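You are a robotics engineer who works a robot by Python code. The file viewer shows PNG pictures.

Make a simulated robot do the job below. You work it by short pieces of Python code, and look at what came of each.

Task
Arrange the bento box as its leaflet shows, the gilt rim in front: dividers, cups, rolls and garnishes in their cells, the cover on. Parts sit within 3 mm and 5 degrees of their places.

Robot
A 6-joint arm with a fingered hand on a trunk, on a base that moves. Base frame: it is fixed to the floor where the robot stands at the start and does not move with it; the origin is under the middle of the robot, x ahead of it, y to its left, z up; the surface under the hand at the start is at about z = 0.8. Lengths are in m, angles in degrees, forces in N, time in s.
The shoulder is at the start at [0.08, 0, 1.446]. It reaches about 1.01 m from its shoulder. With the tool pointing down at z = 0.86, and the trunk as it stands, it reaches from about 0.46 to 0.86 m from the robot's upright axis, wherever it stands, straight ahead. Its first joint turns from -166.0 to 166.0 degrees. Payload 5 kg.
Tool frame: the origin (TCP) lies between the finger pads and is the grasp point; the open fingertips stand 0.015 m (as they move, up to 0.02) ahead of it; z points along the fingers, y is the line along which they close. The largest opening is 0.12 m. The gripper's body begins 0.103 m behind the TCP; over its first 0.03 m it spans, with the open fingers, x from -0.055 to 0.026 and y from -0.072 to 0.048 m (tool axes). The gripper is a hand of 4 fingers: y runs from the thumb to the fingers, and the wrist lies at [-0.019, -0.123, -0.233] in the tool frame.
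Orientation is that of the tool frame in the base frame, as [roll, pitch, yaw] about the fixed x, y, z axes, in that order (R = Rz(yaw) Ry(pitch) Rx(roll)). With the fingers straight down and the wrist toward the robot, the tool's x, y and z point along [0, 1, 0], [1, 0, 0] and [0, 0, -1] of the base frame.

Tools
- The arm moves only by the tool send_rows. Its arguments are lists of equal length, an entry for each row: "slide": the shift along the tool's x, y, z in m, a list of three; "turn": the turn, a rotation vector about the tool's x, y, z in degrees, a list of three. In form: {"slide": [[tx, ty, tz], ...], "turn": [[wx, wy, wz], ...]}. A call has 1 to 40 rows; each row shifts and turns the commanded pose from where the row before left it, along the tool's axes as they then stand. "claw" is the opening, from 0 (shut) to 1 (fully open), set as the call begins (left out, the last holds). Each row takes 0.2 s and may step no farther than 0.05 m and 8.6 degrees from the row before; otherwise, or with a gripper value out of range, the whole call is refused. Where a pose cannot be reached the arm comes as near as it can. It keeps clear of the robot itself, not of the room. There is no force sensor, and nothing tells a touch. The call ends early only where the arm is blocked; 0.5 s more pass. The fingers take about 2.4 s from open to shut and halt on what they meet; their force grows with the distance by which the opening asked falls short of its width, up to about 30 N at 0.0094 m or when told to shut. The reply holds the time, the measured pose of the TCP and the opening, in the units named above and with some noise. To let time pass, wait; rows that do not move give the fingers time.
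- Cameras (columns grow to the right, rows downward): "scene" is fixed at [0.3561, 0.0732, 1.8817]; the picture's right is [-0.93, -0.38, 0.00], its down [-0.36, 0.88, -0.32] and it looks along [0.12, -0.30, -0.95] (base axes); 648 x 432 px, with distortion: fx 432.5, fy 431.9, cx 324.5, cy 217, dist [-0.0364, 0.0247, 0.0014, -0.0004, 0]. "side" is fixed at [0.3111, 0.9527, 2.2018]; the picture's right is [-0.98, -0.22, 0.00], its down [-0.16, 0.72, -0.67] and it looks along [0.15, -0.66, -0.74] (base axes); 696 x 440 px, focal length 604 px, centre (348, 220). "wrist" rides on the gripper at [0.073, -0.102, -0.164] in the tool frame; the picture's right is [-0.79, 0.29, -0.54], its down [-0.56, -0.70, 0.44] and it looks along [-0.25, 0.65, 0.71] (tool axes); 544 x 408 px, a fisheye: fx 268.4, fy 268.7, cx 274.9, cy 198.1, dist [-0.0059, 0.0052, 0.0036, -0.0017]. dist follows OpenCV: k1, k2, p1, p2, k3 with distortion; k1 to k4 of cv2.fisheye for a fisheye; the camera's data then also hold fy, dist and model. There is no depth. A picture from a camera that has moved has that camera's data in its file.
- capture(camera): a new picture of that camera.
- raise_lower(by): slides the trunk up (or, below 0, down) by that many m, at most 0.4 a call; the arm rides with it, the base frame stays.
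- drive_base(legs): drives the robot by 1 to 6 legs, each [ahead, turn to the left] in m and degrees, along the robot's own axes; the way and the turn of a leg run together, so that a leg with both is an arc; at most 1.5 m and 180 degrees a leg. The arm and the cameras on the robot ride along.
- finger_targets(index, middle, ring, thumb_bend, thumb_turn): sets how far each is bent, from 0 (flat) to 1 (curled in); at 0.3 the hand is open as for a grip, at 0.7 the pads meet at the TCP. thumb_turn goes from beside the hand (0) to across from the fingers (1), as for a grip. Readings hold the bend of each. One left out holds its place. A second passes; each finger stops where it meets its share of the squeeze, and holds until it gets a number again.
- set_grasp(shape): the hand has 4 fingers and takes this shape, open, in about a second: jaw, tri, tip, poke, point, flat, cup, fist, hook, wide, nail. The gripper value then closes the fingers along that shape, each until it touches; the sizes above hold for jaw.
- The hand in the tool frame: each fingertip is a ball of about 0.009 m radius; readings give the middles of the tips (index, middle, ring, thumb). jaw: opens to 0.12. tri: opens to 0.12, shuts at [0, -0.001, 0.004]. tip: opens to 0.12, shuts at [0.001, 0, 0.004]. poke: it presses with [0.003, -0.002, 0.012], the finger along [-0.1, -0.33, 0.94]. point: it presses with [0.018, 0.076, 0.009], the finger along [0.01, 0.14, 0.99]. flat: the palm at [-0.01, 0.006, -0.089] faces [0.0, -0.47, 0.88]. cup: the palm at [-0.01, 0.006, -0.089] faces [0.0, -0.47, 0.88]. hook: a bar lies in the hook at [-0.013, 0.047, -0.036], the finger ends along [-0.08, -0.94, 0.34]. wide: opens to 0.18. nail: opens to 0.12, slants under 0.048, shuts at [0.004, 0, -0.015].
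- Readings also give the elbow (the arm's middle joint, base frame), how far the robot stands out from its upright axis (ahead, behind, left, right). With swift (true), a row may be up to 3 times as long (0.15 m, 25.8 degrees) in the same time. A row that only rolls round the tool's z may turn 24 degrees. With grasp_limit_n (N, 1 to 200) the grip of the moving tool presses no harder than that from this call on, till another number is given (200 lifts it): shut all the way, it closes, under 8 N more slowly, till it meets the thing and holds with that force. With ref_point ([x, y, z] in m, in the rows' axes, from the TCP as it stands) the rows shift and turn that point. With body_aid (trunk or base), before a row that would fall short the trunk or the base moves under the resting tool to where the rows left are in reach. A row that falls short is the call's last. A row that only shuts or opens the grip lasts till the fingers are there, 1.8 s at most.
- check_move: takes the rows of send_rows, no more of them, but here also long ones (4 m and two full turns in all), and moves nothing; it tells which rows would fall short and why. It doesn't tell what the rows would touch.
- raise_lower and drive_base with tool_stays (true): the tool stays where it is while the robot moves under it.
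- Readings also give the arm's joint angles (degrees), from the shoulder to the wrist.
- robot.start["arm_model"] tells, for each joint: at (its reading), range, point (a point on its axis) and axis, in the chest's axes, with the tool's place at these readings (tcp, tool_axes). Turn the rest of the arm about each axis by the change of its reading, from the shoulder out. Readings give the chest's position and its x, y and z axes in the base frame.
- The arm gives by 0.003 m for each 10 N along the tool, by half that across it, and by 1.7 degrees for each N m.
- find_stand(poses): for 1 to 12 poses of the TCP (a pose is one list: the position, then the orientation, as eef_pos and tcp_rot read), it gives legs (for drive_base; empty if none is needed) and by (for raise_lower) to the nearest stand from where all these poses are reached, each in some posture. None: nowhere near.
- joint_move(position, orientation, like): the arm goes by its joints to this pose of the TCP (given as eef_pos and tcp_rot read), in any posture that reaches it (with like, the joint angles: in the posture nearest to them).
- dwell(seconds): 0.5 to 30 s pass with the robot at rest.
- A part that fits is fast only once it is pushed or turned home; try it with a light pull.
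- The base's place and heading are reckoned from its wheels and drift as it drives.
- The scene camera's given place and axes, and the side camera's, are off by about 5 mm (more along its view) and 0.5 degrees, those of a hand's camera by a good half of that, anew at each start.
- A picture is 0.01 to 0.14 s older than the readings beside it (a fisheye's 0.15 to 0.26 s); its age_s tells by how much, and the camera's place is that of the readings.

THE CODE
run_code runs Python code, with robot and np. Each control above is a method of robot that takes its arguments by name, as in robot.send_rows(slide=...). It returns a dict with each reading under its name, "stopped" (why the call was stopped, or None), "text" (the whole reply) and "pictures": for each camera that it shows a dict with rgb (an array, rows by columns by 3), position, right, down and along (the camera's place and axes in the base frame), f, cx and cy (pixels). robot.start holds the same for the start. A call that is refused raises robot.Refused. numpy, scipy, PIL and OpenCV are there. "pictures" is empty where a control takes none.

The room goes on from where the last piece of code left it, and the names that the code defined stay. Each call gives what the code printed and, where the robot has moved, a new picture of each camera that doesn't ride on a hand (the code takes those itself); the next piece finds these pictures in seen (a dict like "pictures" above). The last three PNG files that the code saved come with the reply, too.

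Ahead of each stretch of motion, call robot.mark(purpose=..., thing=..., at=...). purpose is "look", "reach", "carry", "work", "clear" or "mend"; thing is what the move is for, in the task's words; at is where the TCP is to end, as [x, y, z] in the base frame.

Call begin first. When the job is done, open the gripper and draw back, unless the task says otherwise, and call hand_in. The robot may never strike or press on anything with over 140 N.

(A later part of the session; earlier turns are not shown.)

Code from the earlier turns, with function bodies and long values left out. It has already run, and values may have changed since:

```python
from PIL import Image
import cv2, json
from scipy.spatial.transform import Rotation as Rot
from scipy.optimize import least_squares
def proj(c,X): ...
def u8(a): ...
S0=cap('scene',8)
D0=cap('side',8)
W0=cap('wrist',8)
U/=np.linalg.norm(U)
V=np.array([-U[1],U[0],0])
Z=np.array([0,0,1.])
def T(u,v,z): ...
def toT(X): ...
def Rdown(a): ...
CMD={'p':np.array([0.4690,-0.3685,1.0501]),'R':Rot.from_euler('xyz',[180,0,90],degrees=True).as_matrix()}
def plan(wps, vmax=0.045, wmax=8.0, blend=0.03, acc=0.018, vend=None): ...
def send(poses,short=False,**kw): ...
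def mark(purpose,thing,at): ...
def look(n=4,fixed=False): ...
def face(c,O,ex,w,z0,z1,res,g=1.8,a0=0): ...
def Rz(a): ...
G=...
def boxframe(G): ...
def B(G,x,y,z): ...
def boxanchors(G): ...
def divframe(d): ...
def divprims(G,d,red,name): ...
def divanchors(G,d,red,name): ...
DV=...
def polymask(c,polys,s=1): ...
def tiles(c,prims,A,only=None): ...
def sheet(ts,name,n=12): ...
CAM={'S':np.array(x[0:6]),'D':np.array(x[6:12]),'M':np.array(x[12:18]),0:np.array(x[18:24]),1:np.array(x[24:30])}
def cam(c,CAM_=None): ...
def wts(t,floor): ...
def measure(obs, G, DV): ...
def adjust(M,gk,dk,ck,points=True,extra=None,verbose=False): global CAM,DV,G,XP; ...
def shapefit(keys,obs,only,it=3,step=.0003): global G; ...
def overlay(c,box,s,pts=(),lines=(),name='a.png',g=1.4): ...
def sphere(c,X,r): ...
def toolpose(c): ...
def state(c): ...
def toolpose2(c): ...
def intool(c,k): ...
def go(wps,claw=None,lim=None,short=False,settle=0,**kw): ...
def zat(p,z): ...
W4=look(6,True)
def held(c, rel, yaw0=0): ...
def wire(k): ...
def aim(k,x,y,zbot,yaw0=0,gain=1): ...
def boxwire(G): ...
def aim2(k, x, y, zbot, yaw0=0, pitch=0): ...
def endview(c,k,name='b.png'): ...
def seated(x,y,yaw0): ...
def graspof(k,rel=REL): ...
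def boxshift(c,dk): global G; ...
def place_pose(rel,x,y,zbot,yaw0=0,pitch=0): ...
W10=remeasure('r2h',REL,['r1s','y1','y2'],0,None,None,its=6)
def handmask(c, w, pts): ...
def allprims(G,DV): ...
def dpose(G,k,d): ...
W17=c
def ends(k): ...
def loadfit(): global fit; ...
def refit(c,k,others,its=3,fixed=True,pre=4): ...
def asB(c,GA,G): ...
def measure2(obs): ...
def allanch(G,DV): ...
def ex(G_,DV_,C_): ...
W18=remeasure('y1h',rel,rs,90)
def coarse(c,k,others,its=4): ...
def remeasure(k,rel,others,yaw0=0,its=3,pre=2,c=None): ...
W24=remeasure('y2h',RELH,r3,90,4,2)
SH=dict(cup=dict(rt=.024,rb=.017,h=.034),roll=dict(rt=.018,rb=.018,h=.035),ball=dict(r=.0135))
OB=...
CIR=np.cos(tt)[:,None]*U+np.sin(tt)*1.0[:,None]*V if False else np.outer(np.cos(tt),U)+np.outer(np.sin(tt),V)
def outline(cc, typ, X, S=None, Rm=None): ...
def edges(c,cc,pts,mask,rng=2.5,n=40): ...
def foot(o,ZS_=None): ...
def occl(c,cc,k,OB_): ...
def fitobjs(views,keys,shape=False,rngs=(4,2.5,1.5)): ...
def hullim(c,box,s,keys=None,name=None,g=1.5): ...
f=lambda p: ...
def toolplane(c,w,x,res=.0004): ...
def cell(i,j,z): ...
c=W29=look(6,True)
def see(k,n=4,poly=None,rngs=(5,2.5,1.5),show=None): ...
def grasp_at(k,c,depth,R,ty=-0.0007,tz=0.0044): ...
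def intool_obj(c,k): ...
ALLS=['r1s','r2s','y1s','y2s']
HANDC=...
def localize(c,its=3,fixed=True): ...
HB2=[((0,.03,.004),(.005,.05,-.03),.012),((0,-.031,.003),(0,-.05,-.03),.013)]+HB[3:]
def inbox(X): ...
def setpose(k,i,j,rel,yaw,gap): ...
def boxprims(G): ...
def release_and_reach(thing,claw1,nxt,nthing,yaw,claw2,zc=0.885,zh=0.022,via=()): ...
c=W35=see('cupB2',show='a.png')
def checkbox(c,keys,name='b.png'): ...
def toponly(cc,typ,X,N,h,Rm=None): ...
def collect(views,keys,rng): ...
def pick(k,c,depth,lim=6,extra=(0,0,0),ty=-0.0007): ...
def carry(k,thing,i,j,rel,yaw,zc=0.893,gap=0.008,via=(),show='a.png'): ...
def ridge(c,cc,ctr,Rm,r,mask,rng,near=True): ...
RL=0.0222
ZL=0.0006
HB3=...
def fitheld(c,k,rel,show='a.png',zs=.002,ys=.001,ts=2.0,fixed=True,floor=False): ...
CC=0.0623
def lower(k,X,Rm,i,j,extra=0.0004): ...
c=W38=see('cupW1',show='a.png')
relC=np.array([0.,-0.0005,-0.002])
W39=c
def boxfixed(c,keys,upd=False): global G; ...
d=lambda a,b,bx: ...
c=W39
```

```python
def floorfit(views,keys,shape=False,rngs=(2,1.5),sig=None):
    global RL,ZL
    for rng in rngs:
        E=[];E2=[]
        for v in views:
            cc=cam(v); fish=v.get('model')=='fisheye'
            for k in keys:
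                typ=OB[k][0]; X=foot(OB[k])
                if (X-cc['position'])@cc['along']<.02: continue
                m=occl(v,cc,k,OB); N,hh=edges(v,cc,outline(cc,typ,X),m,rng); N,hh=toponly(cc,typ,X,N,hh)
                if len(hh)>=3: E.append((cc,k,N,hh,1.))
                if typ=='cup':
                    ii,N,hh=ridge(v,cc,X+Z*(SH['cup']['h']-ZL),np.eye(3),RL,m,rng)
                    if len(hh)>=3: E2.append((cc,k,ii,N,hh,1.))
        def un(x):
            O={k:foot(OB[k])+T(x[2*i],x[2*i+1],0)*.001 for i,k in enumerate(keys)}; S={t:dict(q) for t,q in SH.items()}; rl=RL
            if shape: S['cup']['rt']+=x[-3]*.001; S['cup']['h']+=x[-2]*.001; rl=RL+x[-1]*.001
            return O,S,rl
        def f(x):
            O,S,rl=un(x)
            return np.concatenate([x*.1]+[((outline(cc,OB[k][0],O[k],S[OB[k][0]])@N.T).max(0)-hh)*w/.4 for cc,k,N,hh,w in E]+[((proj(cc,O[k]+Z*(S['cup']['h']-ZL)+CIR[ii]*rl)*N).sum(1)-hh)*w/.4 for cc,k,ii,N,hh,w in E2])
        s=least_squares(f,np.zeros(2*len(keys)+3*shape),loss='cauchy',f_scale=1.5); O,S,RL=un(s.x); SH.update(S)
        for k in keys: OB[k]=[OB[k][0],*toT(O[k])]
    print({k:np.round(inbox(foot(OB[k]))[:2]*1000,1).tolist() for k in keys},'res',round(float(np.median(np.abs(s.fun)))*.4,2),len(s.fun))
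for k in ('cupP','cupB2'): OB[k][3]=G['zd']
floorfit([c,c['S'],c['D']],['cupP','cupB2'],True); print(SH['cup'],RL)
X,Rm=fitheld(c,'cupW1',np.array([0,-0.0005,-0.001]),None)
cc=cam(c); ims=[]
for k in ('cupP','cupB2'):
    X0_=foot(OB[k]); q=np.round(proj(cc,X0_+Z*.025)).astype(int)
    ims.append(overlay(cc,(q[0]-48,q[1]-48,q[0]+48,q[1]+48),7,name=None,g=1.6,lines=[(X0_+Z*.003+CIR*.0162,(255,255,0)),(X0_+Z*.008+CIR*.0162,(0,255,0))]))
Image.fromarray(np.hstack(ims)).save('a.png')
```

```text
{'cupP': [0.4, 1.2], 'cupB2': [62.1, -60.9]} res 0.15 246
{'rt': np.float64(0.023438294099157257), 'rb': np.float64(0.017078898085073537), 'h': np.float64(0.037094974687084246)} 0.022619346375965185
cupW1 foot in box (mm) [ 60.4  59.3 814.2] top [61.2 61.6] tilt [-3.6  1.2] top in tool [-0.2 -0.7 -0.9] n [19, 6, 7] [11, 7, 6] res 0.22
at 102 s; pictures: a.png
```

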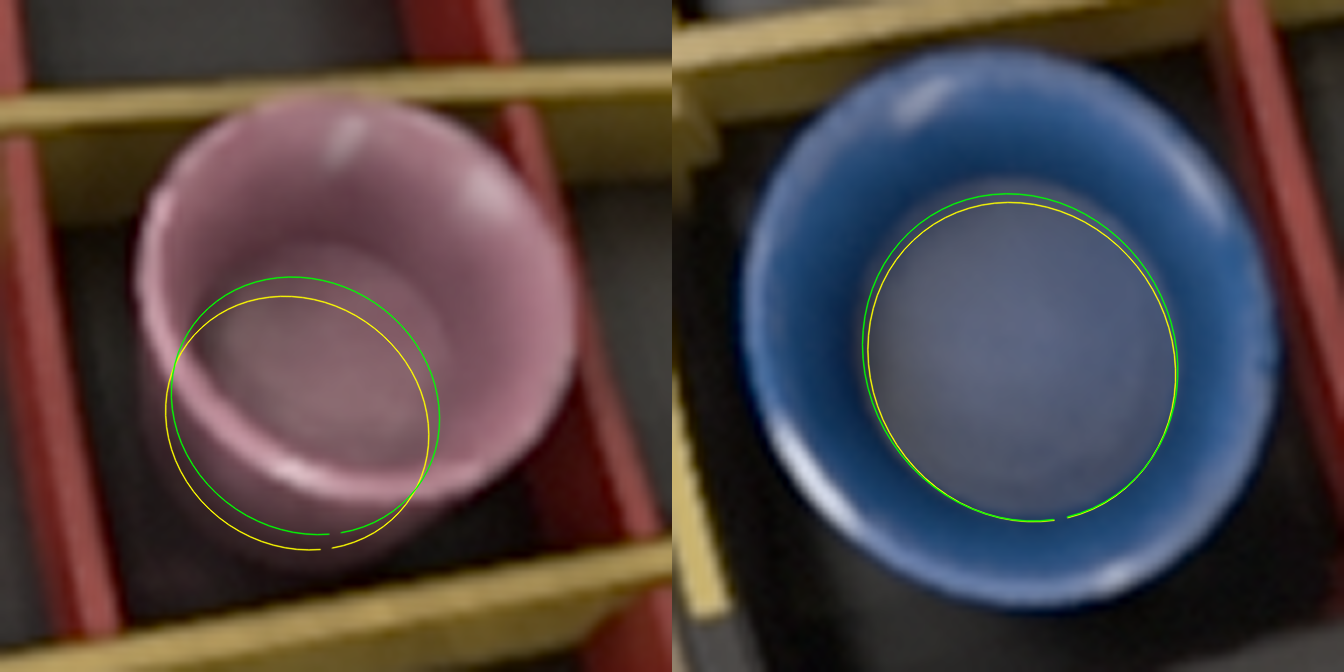

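```python
ZF=0.8107; SH['cup']['h']=0.036; X=X+Rm@Z*0.0011
for k in ('cupP','cupB2'): OB[k][3]=ZF
def lower(k,X,Rm,i,j,extra=0.0002):
    S=SH[OB[k][0]]; mid=X+Rm@Z*S['h']*.4; tgt=B(G,i*CC,j*CC,0); d=(tgt-mid)*[1,1,0]+Z*(ZF-X[2]-extra); print('move',np.round(toT(d)*1000,1))
    go([(CMD['p']+d*[1,1,.3],CMD['R']),(CMD['p']+d,CMD['R'])],vmax=.004,acc=.003,blend=.002,short=True)
    OB[k]=[OB[k][0],*toT(B(G,i*CC,j*CC,ZF))]
def setpose(k,i,j,rel,yaw,gap):
    S=SH[OB[k][0]]; R=Rdown(yaw+G['bth']); return B(G,i*CC,j*CC,ZF+S['h']+gap)-R@rel,R
def carry(k,thing,i,j,rel,yaw,zc=0.893,gap=0.007,via=(),show='a.png'):
    ph,Rh=setpose(k,i,j,rel,yaw,gap); mark('carry',thing,ph-Z*gap); p0,R0=CMD['p'].copy(),CMD['R'].copy()
    ps=plan([(zat(p0,zc+.004),R0)]+list(via)+[(zat(ph,zc+.004),Rh),(ph,Rh)],vmax=.04,acc=.010,blend=.02); send(ps+[ps[-1]]*2,True)
    c=look(6,True); c['mask']=polymask(c,[HANDC]); OB[k]=[OB[k][0],*toT(cell(i,j,ZF+gap))]; localize(c); X,Rm=fitheld(c,k,rel,show)
    return c,X,Rm
lower('cupW1',X,Rm,1,1)
release_and_reach('white cup',0.38,'cupW2','second white cup',45,0.47,zc=0.887)
c=W40=see('cupW2',show='a.png')
```

```text
move [ 1.6  2.  -4.8]
t 102.5 stop None | T [0.0943 0.6436 0.848 ] err(mm) [-0.  -0.   1.3] rot err [-0.35  0.07 -0.07] gap 0.0402 chest z 1.3536
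t 103.6 stop None | T [0.0946 0.6429 0.8472] err(mm) [ 0.4 -0.7  0.5] rot err [-0.35  0.07 -0.07] gap 0.044 chest z 1.3536
t 106.5 stop None | T [-0.2216  0.5487  0.8669] err(mm) [-1.6  1.4  1.2] rot err [ 0.14 -0.14 -0.15] gap 0.0561 chest z 1.3536
median resid px 0.1 n 31
cupW2 moved by [-1.7  0.8  0. ] tool-cmd [-2.2  1.7 -0.2]
at 107 s; pictures: scene, side, a.png
```

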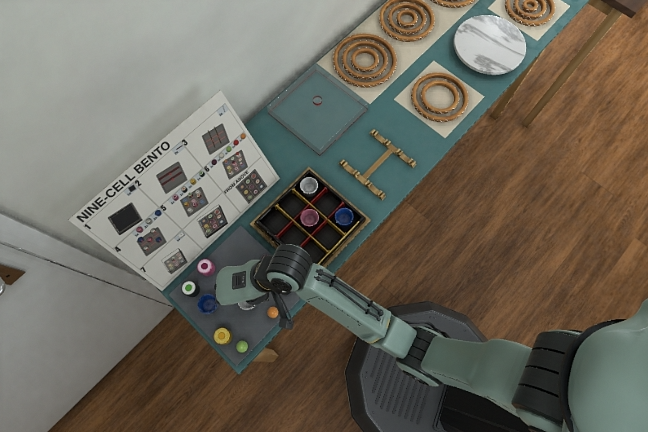

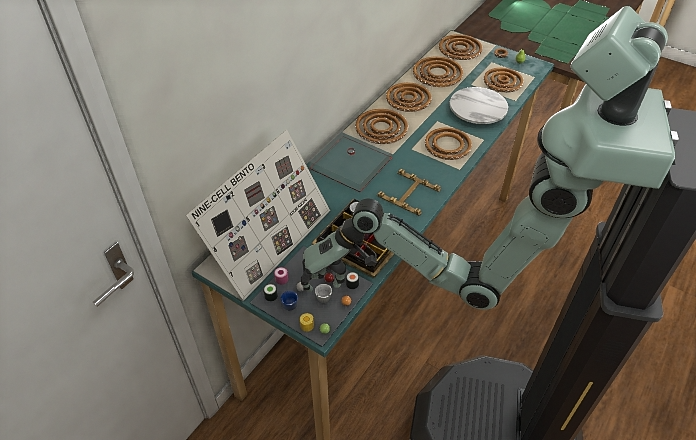

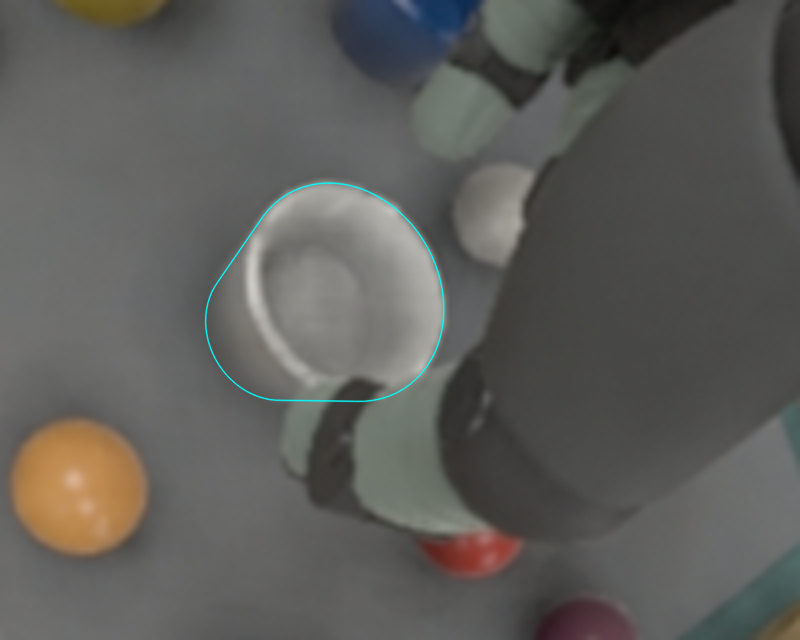

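```python
r=pick('cupW2',c,0.004)
relC=np.array([0.,-0.0006,-0.001])
c,X,Rm=carry('cupW2','second white cup',-1,-1,relC,45,zc=0.890)
W41=c; floorfit([c,c['S'],c['D']],['cupW1'])
```

```text
t 107.6 stop None | T [-0.2197  0.5476  0.8444] err(mm) [0.3 0.8 0.2] rot err [ 0.07 -0.07 -0.15] gap 0.0561 chest z 1.3536
t 109.1 stop None | T [-0.2197  0.5476  0.8444] err(mm) [0.3 0.8 0.2] rot err [ 0.21 -0.07 -0.15] gap 0.039 chest z 1.3536
   tips [[0.0001, 0.0277, 0.0054], [-0.0107, -0.0043, -0.061], [-0.0341, -0.0073, -0.0709], [0.0, -0.0308, 0.0032]] q [8.2, 7.2, 0.0, 110.0, 18.6, -84.8, -28.3]
t 112.0 stop None | T [-0.0311  0.517   0.8534] err(mm) [ 0.7 -0.   0.7] rot err [ 0.   -0.   -0.23] gap 0.0382 chest z 1.3536
box [0.0315, 0.5786, -0.456] cam [ 1.5  0.  -0.  -1.3  0.4 -0.4] rms 0.77 27
cupW2 foot in box (mm) [-62.7 -63.6 816. ] top [-62.5 -62.9] tilt [-1.1  0.4] top in tool [ 1.1 -0.5  0.1] n [21, 5, 8] [11, 7, 7] res 0.22
{'cupW1': [63.0, 63.1]} res 0.28 88
at 112 s; pictures: scene, side, a.png
```

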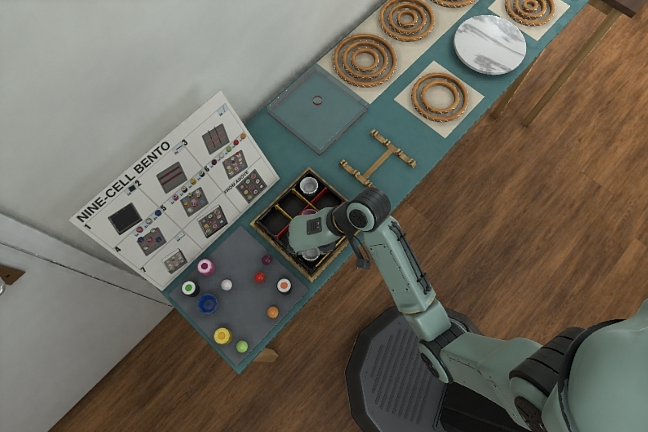

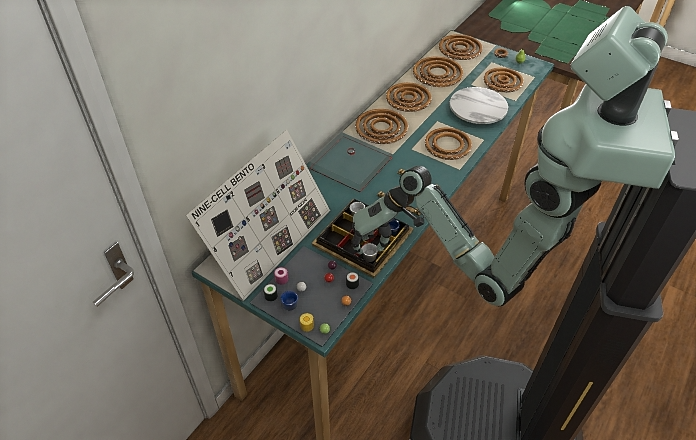

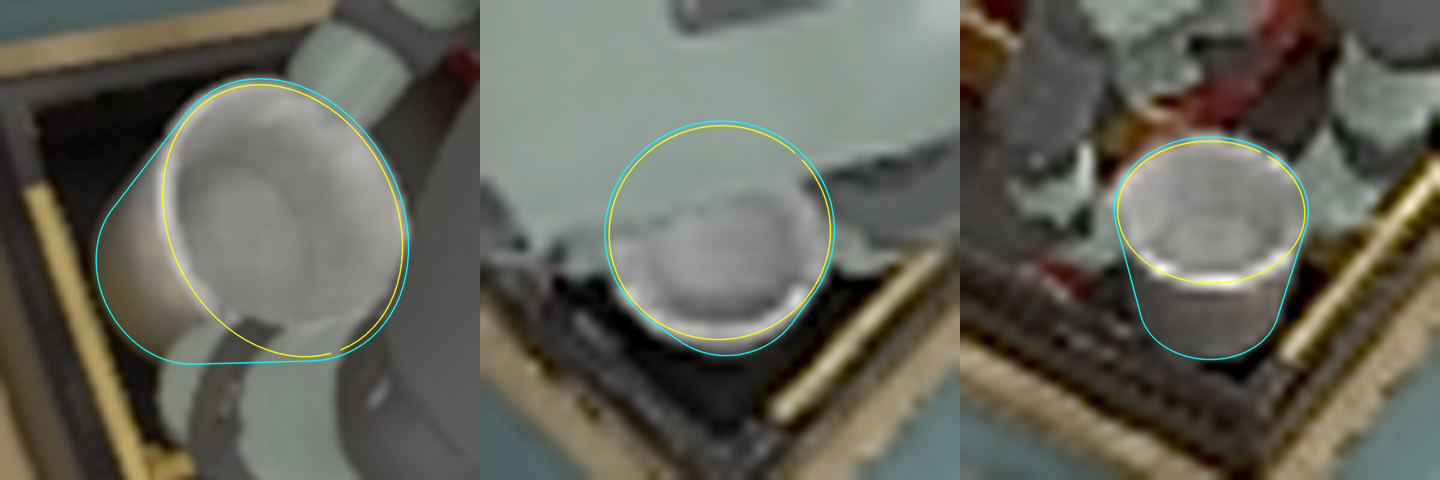

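```python
def lower(k,X,Rm,i,j,extra=0.0002):
    S=SH[OB[k][0]]; mid=X+Rm@Z*S['h']*.85; tgt=B(G,i*CC,j*CC,0); d=(tgt-mid)*[1,1,0]+Z*(ZF-X[2]-extra); print('move',np.round(toT(d)*1000,1))
    go([(CMD['p']+d*[1,1,.3],CMD['R']),(CMD['p']+d,CMD['R'])],vmax=.004,acc=.003,blend=.002,short=True)
    OB[k]=[OB[k][0],*toT(B(G,i*CC,j*CC,ZF))]
lower('cupW2',X,Rm,-1,-1)
release_and_reach('second white cup',0.38,'cupB1','second blue cup',45,0.47,zc=0.885)
c=W42=see('cupB1',show='a.png')
```

```text
move [ 0.2  0.7 -5.5]
t 112.9 stop None | T [-0.0304  0.5181  0.8483] err(mm) [1.2 0.5 1.1] rot err [ 0.   -0.   -0.23] gap 0.0382 chest z 1.3536
t 114.2 stop None | T [-0.0305  0.518   0.8485] err(mm) [1.1 0.3 1.3] rot err [ 0.   -0.   -0.23] gap 0.0445 chest z 1.3536
t 117.0 stop None | T [-0.2908  0.6119  0.8661] err(mm) [0.8 0.7 0.4] rot err [-0.07 -0.07 -0.05] gap 0.0532 chest z 1.3536
median resid px 0.45 n 28
cupB1 moved by [ 1.1 -0.1  0. ] tool-cmd [ 0.5 -0.4 -1.6]
at 117 s; pictures: scene, side, a.png
```

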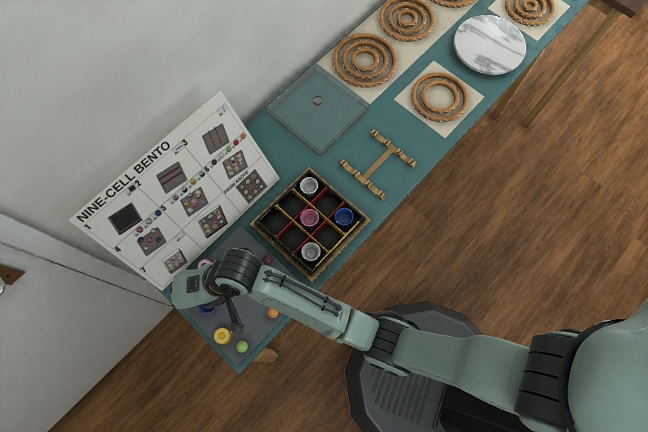

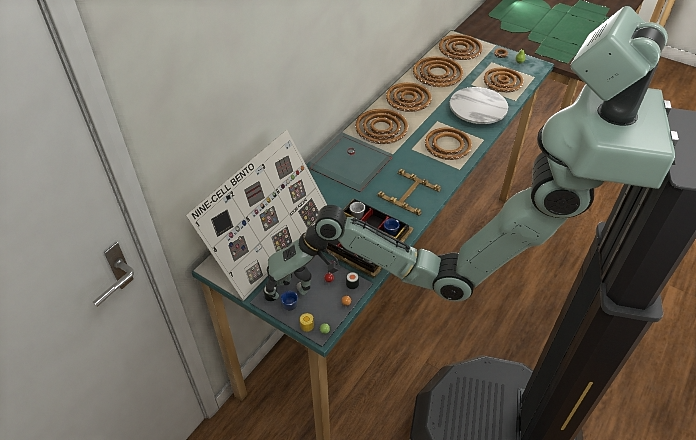

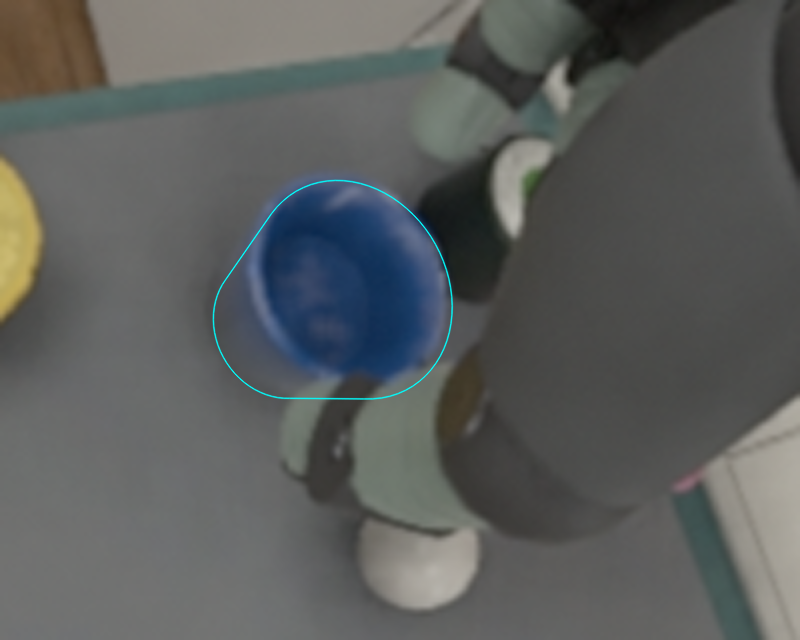

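```python
def refine(c,k):
    o0=foot(OB[k]); z=OB[k][3]; OB[k]=[OB[k][0],OB[k][1],OB[k][2],o0[2]]; floorfit([c],[k],False,(3,2,1.5)); print('refined by',np.round(toT(foot(OB[k])-o0)*1000,1),np.round(OB[k][1:3],4))
refine(c,'cupB1'); hullim(c,(170,190,370,350),3,['cupB1'],'b.png')
r=pick('cupB1',c,0.004)
c,X,Rm=carry('cupB1','second blue cup',-1,1,relC,45,zc=0.888)
W43=c; floorfit([c,c['S'],c['D']],['cupW2'])
```

```text
{'cupB1': [-322.4, 29.9]} res 0.57 35
refined by [-0.1  0.   0. ] [-0.2906  0.6111]
t 118.2 stop None | T [-0.2925  0.6131  0.8449] err(mm) [-0.8  1.1 -0. ] rot err [-0.07 -0.07 -0.05] gap 0.0532 chest z 1.3536
t 119.5 stop None | T [-0.2924  0.6129  0.8447] err(mm) [-0.8  0.9 -0.2] rot err [-0.07 -0.07 -0.05] gap 0.0402 chest z 1.3536
   tips [[-0.0003, 0.0296, 0.0049], [-0.0108, -0.0037, -0.0606], [-0.0335, -0.008, -0.0714], [0.0, -0.0311, 0.0032]] q [1.7, 18.3, 0.0, 94.5, 15.2, -79.1, -24.0]
t 122.7 stop None | T [-0.0312  0.6419  0.8526] err(mm) [-0.5  0.1 -0.1] rot err [-0.07  0.21 -0.1 ] gap 0.0392 chest z 1.3536
box [0.0314, 0.5788, -0.4336] cam [-0.2 -1.4 -0.5 -0.2  1.5 -0.4] rms 0.78 34
cupB1 foot in box (mm) [-62.9  59.2 818.6] top [-63.2  60.5] tilt [-2.1 -0.5] top in tool [ 1.1 -0.7 -1.5] n [17, 5, 8] [11, 7, 7] res 0.18
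{'cupW2': [-62.1, -62.3]} res 0.19 132
at 123 s; pictures: scene, side, b.png, a.png
```

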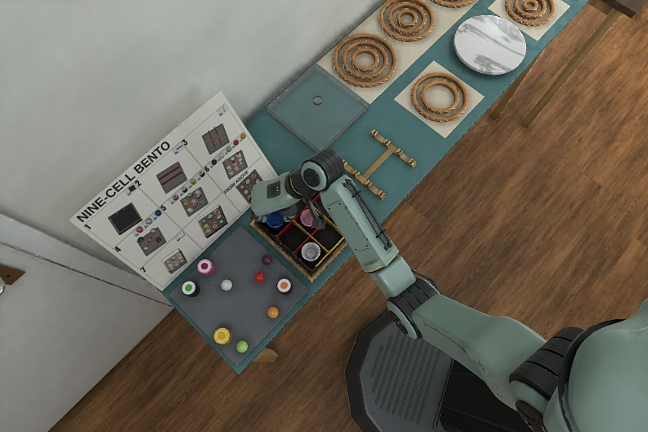

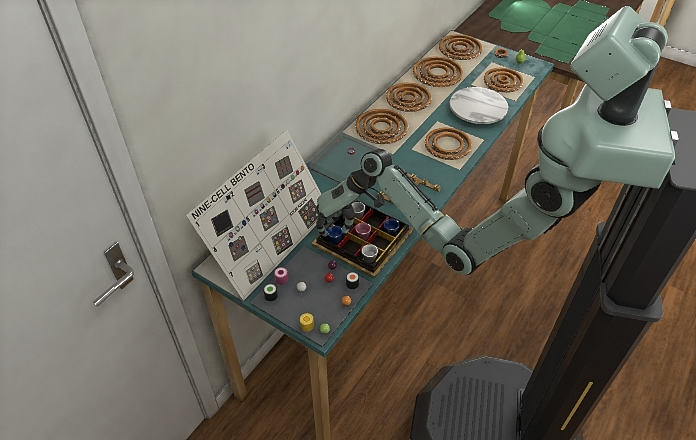

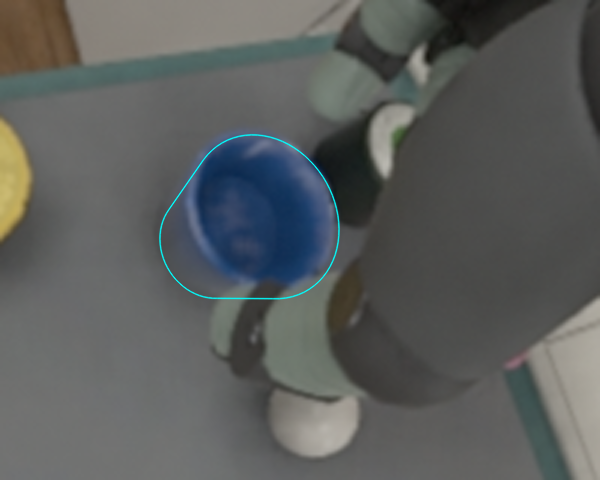

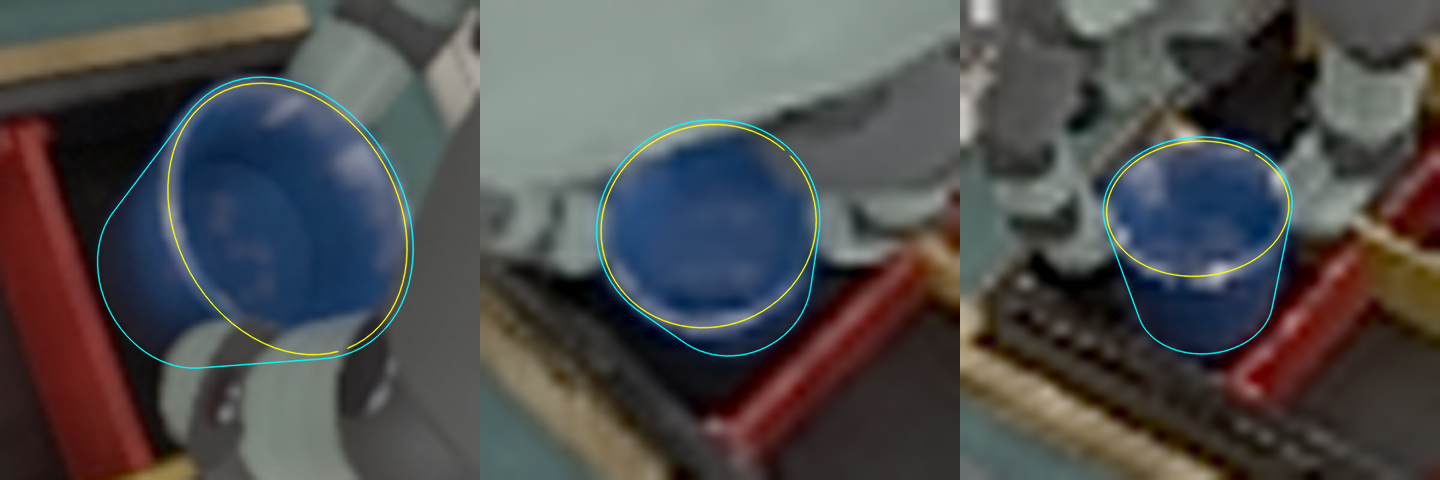

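```python
lower('cupB1',X,Rm,-1,1)
HANDR=[(238,295),(243,279),(280,275),(296,248),(298,234),(280,230),(268,222),(270,212),(300,175),(345,122),(544,190),(544,408),(470,360),(400,264),(335,315),(310,325),(270,321),(245,312)]
release_and_reach('second blue cup',0.38,'pinkr','pink roll',45,0.42,zc=0.883)
c=W44=see('pinkr',poly=HANDR,show='a.png')
```

```text
move [ 0.9  2.  -8.1]
t 124.0 stop None | T [-0.0291  0.6439  0.8462] err(mm) [0.7 0.1 1.6] rot err [ 0.    0.14 -0.1 ] gap 0.0392 chest z 1.3537
t 125.3 stop None | T [-0.0301  0.6435  0.845 ] err(mm) [-0.3 -0.3  0.4] rot err [ 0.    0.14 -0.1 ] gap 0.0454 chest z 1.3536
t 127.8 stop None | T [-0.235   0.684   0.8616] err(mm) [-0.8 -1.  -0.6] rot err [-0.14  0.   -0.15] gap 0.0512 chest z 1.3536
median resid px 0.12 n 26
pinkr moved by [-2.7  2.7  0. ] tool-cmd [-0.6 -0.1  1. ]
at 128 s; pictures: scene, side, a.png
```

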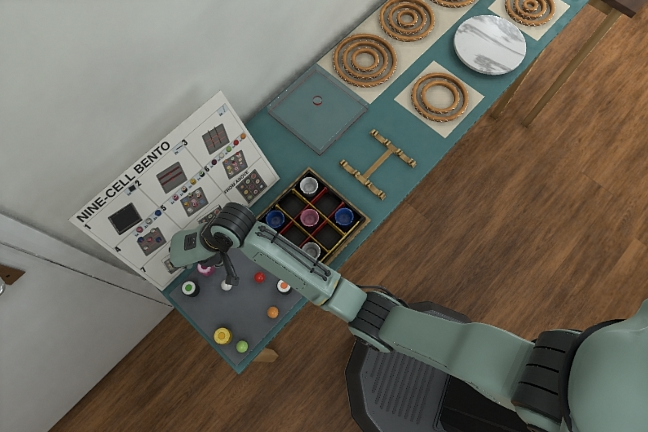

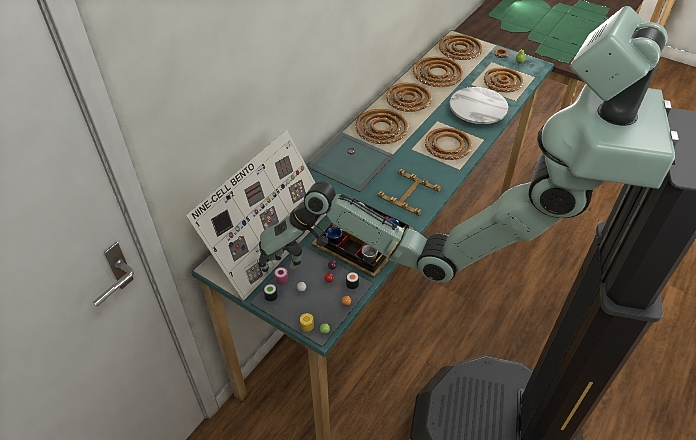

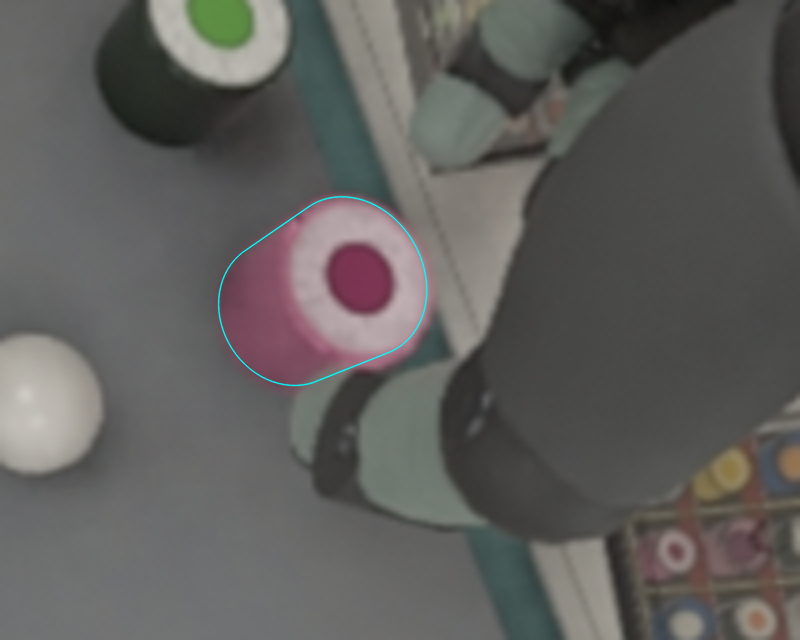

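```python
RF=0.0083; RR=0.0168
def circ_edges(v,cc,ctr,r,rng,Rm=None):
    P=CIR*r if Rm is None else (CIR*r)@Rm.T
    return edges(v,cc,proj(cc,ctr+P),v['mask'] if 'mask' in v else polymask(v,[]),rng)
def rollfit(views,keys,shape=False,rngs=(4,2,1.2),rice=True):
    global RF,RR
    for rng in rngs:
        E=[]
        for v in views:
            cc=cam(v); fish=v.get('model')=='fisheye'
            for k in keys:
                top=foot(OB[k])+Z*SH['roll']['h']
                if (top-cc['position'])@cc['along']<.02: continue
                v2={**v,'mask':occl(v,cc,k,OB)}
                for w,r in (('f',RF),('r',RR)):
                    if w=='r' and (not rice or rng>2): continue
                    N,h=circ_edges(v2,cc,top,r,rng if fish else min(rng,1.2))
                    if len(h)>=8: E.append((cc,k,w,N,h))
        def un(x):
            O={k:foot(OB[k])+T(x[2*i],x[2*i+1],0)*.001 for i,k in enumerate(keys)}
            return (O,SH['roll']['h']+x[-3]*.001,RF+x[-2]*.001,RR+x[-1]*.001) if shape else (O,SH['roll']['h'],RF,RR)
        def f(x):
            O,h,rf,rr=un(x)
            return np.concatenate([x*.05]+[((proj(cc,O[k]+Z*h+CIR*(rf if w=='f' else rr))@N.T).max(0)-hh)/.4 for cc,k,w,N,hh in E])
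        s=least_squares(f,np.zeros(2*len(keys)+3*shape),loss='cauchy',f_scale=1.5); O,h,RF,RR=un(s.x); SH['roll']['h']=h
        for k in keys: OB[k]=[OB[k][0],*toT(O[k])]
    print({k:np.round(OB[k][1:3],4).tolist() for k in keys},'res',round(float(np.median(np.abs(s.fun)))*.4,2),len(s.fun))
OB['pinkr'][1:3]=[-0.2342,0.685]; rk=['pinkr','cuc','salmon','yelr']
c=W44
for key in 'SD': c[key]['mask']=handmask(c[key],c,HB2)
rollfit([W0,W4,W10,W17,W18,W24,W44,W42,W40,W38,S0,D0],rk,True); print(SH['roll'],RF,RR)
o0=foot(OB['pinkr']); rollfit([c],['pinkr']); print(toT(foot(OB['pinkr'])-o0))
ims=[]
for cc_,k in ((c,'pinkr'),(c,'cuc'),(W17,'salmon')):
    cc=cam(cc_); X0_=foot(OB[k]); q=np.round(proj(cc,X0_+Z*.017)).astype(int); top=X0_+Z*SH['roll']['h']
    ims.append(overlay(cc,(q[0]-36,q[1]-36,q[0]+36,q[1]+36),7,name=None,g=1.6,lines=[(top+CIR*RF,(255,255,0)),(top+CIR*.019,(0,255,0)),(X0_+CIR*.019,(0,255,0))]))
Image.fromarray(np.hstack(ims)).save('a.png')
```

```text
{'pinkr': [-0.2347, 0.6858], 'cuc': [-0.2971, 0.6747], 'salmon': [-0.1358, 0.5078], 'yelr': [-0.32, 0.533]} res 0.34 1221
{'rt': np.float64(0.017505669149932335), 'rb': np.float64(0.017505669149932335), 'h': np.float64(0.033045258902469545)} 0.00822405849302303 0.016589789643115298
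{'pinkr': [-0.236, 0.6883]} res 0.19 50
[-0.0013  0.0024  0.    ]
at 128 s; pictures: a.png
```

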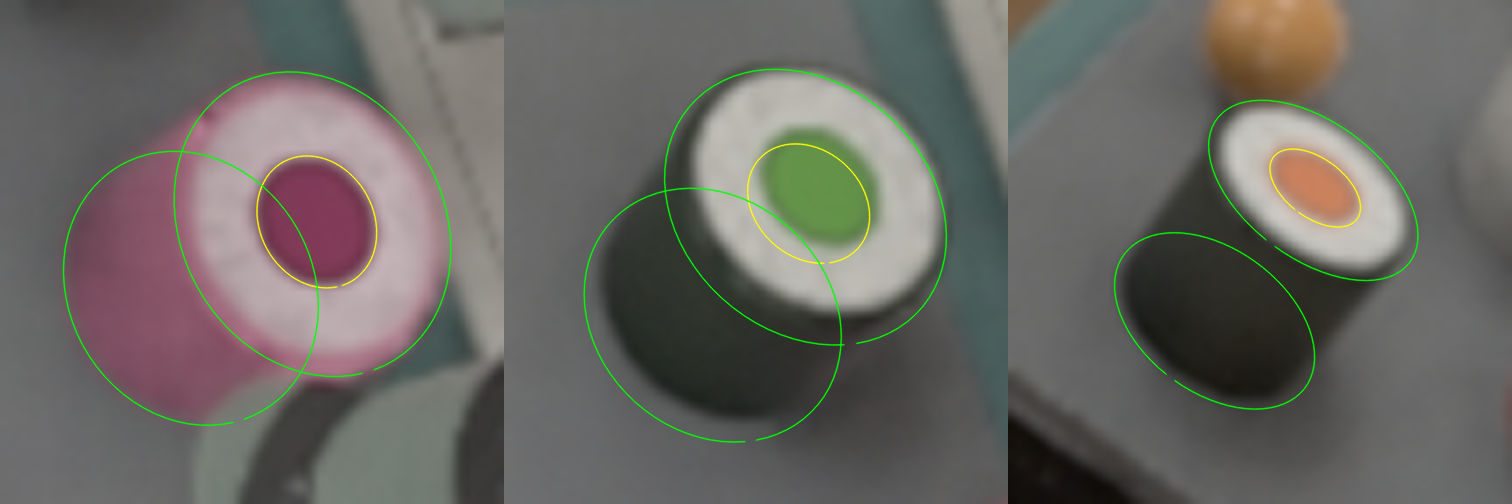

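```python
SH['roll']['rt']=SH['roll']['rb']=0.018; OB['pinkr'][1:3]=[-0.2347,0.6858]
def objobs(v,cc,k,rng):
    typ=OB[k][0]; X=foot(OB[k]); out=[]
    if (X-cc['position'])@cc['along']<.02: return out
    m=occl(v,cc,k,OB); v2={**v,'mask':m}
    if typ=='roll':
        top=X+Z*SH['roll']['h']
        for r in (RF,RR):
            if r==RR and rng>2: continue
            N,h=circ_edges(v2,cc,top,r,rng)
            if len(h)>=8: out.append((top+CIR*r,N,h,None))
    elif typ=='ball':
        N,h=edges(v,cc,outline(cc,typ,X),m,rng)
        if len(h)>=8: out.append((X+Z*SH['ball']['r'],N,h,SH['ball']['r']))
    else:
        N,h=edges(v,cc,outline(cc,typ,X),m,rng); N,h=toponly(cc,typ,X,N,h)
        if len(h)>=8: out.append((X+Z*SH['cup']['h']+CIR*SH['cup']['rt'],N,h,None))
    return out
def camfit(c,keys,rngs=(4,2,1.5)):
    i=c['id']; CAM.setdefault(i,np.zeros(6))
    for rng in rngs:
        cc=cam(c); E=sum([objobs(c,cc,k,rng) for k in keys],[])
        def f(x):
            cc=cam(c,{**CAM,i:x}); return np.concatenate([x*np.r_[[1.2]*3,[2]*3]]+[((proj(cc,P if r is None else sphere(cc,P,r))@N.T).max(0)-h)/.6 for P,N,h,r in E])
        s=least_squares(f,CAM[i],loss='soft_l1',f_scale=1.5); CAM[i]=s.x
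    p,R=toolpose2(c); print('cam',np.round(CAM[i],1),'n',len(E),'res',round(float(np.median(np.abs(s.fun)))*.6,2),'tool-cmd',np.round(toT(p-c['cmd'][0])*1000,1))
def onslate(): return [k for k,o in OB.items() if o[1]<-0.09]
camfit(c,onslate()); hullim(c,(60,110,380,370),3.2,onslate(),'a.png');
```

```text
cam [-1.3  2.6 -3.  -1.1 -0.9 -0.3] n 10 res 0.39 tool-cmd [ 1.3 -2.3  0.9]
at 128 s; pictures: a.png
```

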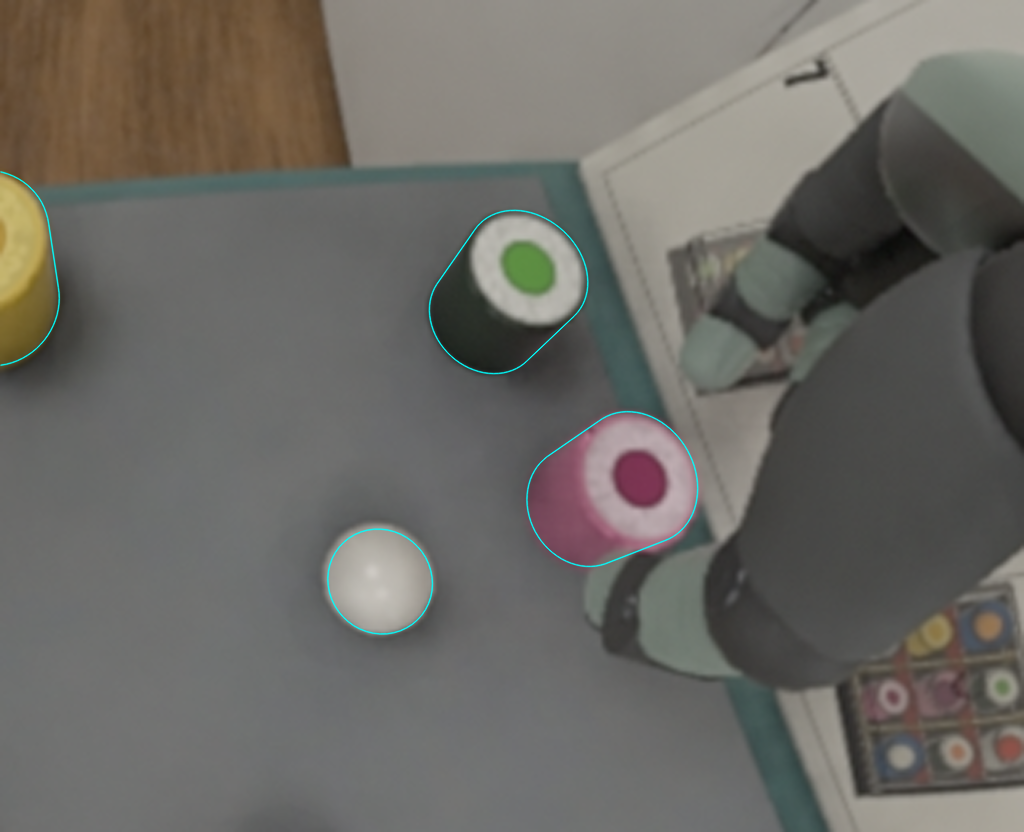

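```python
HB4=[((0,.027,.004),(.005,.046,-.03),.008),((0,-.028,.003),(0,-.046,-.03),.008)]+HB3[2:]
def fitroll(c,k,rel,show='a.png',zs=.0012,ys=.0008):
    S=SH['roll']; h=S['h']; p,R=toolpose2(c); top0=p+R@rel; x=np.zeros(5)
    def pose(x):
        Rm=Rot.from_rotvec(x[3]*U+x[4]*V,degrees=True).as_matrix(); return top0+T(*x[:3])*.001,Rm
    vs=[c,c['S'],c['D']]
    for v in vs[1:]: v['mask']=handmask(v,c,HB4)
    for rng in (4,2,1.3):
        top,Rm=pose(x); E=[]; E2=[]
        for v in vs:
            cc=cam(v)
            for r in (RF,RR):
                if r==RR and rng>2: continue
                N,hh=circ_edges(v,cc,top,r,rng if v is c else min(rng,1.2),Rm)
                if len(hh)>=5: E.append((cc,r,N,hh))
        if rng<4:
            cc=cam(c); N,hh=edges(c,cc,outline(cc,'roll',top-Rm@Z*h,None,Rm),c['mask'],rng); P=outline(cc,'roll',top-Rm@Z*h,None,Rm)@N.T; kk=P[:72].max(0)>P[72:].max(0)+1
            if kk.sum()>=4: E2.append((cc,N[kk],hh[kk]))
        def f(x):
            top,Rm=pose(x); dt=R.T@T(*x[:3])*.001
            return np.concatenate([[dt[0]/.003,dt[1]/ys*1.5,dt[2]/zs*1.5,x[3]/1.2,x[4]/1.2]]+[((proj(cc,top+(CIR*r)@Rm.T)@N.T).max(0)-hh)/.5 for cc,r,N,hh in E]+[((outline(cc,'roll',top-Rm@Z*h,None,Rm)@N.T).max(0)-hh)/1.0 for cc,N,hh in E2])
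        s=least_squares(f,x,loss='soft_l1',f_scale=1.5); x=s.x
    top,Rm=pose(x); X=top-Rm@Z*h; OB[k]=['roll',*toT(X)]
    print(k,'foot in box (mm)',np.round(inbox(X)*1000,1),'top',np.round(inbox(top)[:2]*1000,1),'tilt',np.round(x[3:],1),'top in tool',np.round(R.T@(top-p)*1000,1),'n',[len(e[3]) for e in E],'res',round(float(np.median(np.abs(s.fun)))*.5,2))
    ims=[]
    for v in vs:
        cc=cam(v); q=np.round(proj(cc,X+Z*h*.6)).astype(int); w=40 if v is c else 16; sc_=6 if v is c else 15; bx=(q[0]-w,q[1]-w,q[0]+w,q[1]+w)
        im=overlay(cc,bx,sc_,name=None,g=1.6,lines=[(top+(CIR*RF)@Rm.T,(255,255,0))])
        hl=cv2.convexHull(outline(cc,'roll',X,None,Rm).astype(np.float32))[:,0]; cv2.polylines(im,[np.round(((hl-bx[:2]+.5)*sc_-.5)*16).astype(np.int32)],True,(0,255,255),1,cv2.LINE_AA,4); ims.append(im)
    Image.fromarray(np.hstack(ims)).save(show)
    return X,Rm
HANDRC=[(246,285),(251,271),(266,268),(283,268),(294,252),(296,238),(280,234),(266,228),(268,215),(300,175),(345,122),(544,190),(544,408),(470,360),(400,264),(335,308),(312,318),(272,312),(252,302)]
def carryroll(k,thing,i,j,rel,yaw,zc=0.893,gap=0.007):
    ph,Rh=setpose(k,i,j,rel,yaw,gap); mark('carry',thing,ph-Z*gap); p0,R0=CMD['p'].copy(),CMD['R'].copy()
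    ps=plan([(zat(p0,zc+.004),R0),(zat(ph,zc+.004),Rh),(ph,Rh)],vmax=.04,acc=.010,blend=.02); send(ps+[ps[-1]]*2)
    c=look(6,True); c['mask']=polymask(c,[HANDRC]); OB[k]=[OB[k][0],*toT(cell(i,j,ZF+gap))]; localize(c); X,Rm=fitroll(c,k,rel)
    return c,X,Rm
r=pick('pinkr',c,0.0048,lim=5,extra=(0.0003,-0.0005,0.0005))
relR=np.array([0,-0.0006,-0.0005])
c,X,Rm=carryroll('pinkr','pink roll',0,-1,relR,45,zc=0.892); W45=c
```

```text
t 128.9 stop None | T [-0.2365  0.6882  0.8401] err(mm) [-0.4  0.1 -0.3] rot err [-0.14  0.   -0.15] gap 0.0512 chest z 1.3536
t 130.4 stop None | T [-0.2365  0.6883  0.8403] err(mm) [-0.4  0.2 -0.1] rot err [-0.14  0.   -0.15] gap 0.0325 chest z 1.3536
   tips [[0.0015, 0.0256, 0.0043], [-0.0129, -0.0042, -0.0603], [-0.0332, -0.0077, -0.0705], [-0.0001, -0.0271, 0.0024]] q [9.9, 26.3, 0.0, 81.2, 20.0, -76.3, -33.0]
t 133.8 stop None | T [0.0291 0.5156 0.8502] err(mm) [-1.4 -1.3 -0. ] rot err [ 0.07 -0.07 -0.32] gap 0.0307 chest z 1.3536
   tips [[0.0009, 0.0238, 0.0049], [-0.0107, -0.0027, -0.0676], [-0.0326, -0.0072, -0.0756], [0.0001, -0.0275, 0.0041]] q [44.4, 6.1, 0.0, 112.5, 34.4, -100.4, -55.7]
box [0.0315, 0.5785, -0.5771] cam [0.3 1.3 0.6 0.5 1.2 0.5] rms 0.67 25
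pinkr foot in box (mm) [ -1.9 -65.8 818.5] top [ -1.7 -64.8] tilt [-1.7  0.3] top in tool [ 1.5 -0.8 -2.3] n [20, 23, 7, 5, 12, 8] res 0.22
at 134 s; pictures: scene, side, a.png
```

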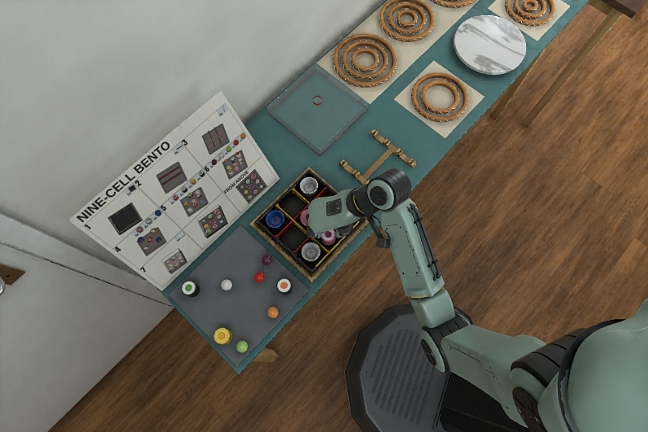

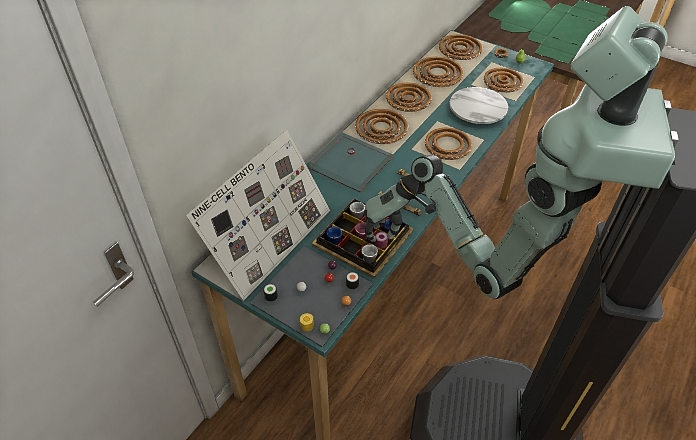

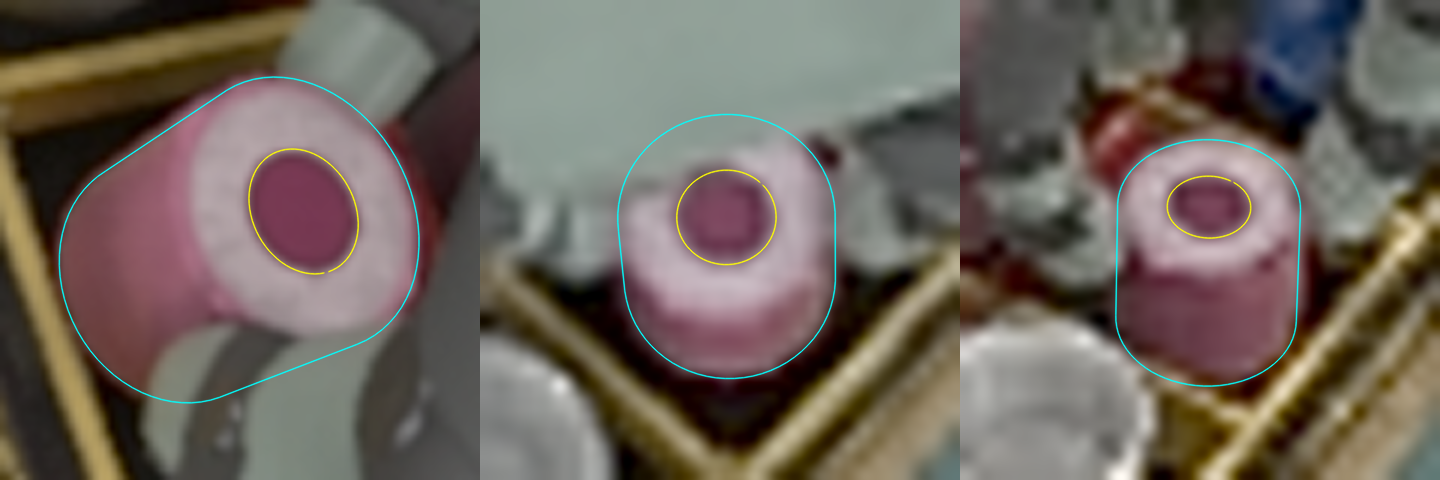

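```python
lower('pinkr',X,Rm,0,-1,extra=-0.0002)
release_and_reach('pink roll',0.33,'salmon','salmon roll',45,0.42,zc=0.885)
def see2(k,poly=HANDR,show='a.png'):
    c=look(4,True); c['mask']=polymask(c,[poly]); camfit(c,onslate()); o0=foot(OB[k])
    if OB[k][0]=='roll': rollfit([c],[k],False,(2,1.2))
    else: fitobjs([c],[k],False,(2,1.5))
    print('then moved',np.round(toT(foot(OB[k])-o0)*1000,1)); hullim(c,(170,190,370,350),3,[k],show); return c
c=W46=see2('salmon')
```

```text
move [ 1.8  2.7 -7.6]
t 134.8 stop None | T [0.0324 0.5184 0.843 ] err(mm) [ 0.1 -1.2  0.4] rot err [ 0.07 -0.07 -0.32] gap 0.0307 chest z 1.3536
t 136.1 stop None | T [0.0312 0.5191 0.8441] err(mm) [-1.1 -0.5  1.5] rot err [ 0.07 -0.07 -0.32] gap 0.0389 chest z 1.3536
t 138.4 stop None | T [-0.1347  0.5064  0.8635] err(mm) [ 1.1 -1.4  0.7] rot err [-0.42  0.14 -0.15] gap 0.0508 chest z 1.3536
cam [ 0.6  1.2 -0.4 -0.7  0.1  0.7] n 10 res 0.37 tool-cmd [ 0.2 -1.1 -0.2]
{'salmon': [-0.1356, 0.5079]} res 0.22 50
then moved [0.2 0.1 0. ]
at 138 s; pictures: scene, side, a.png
```

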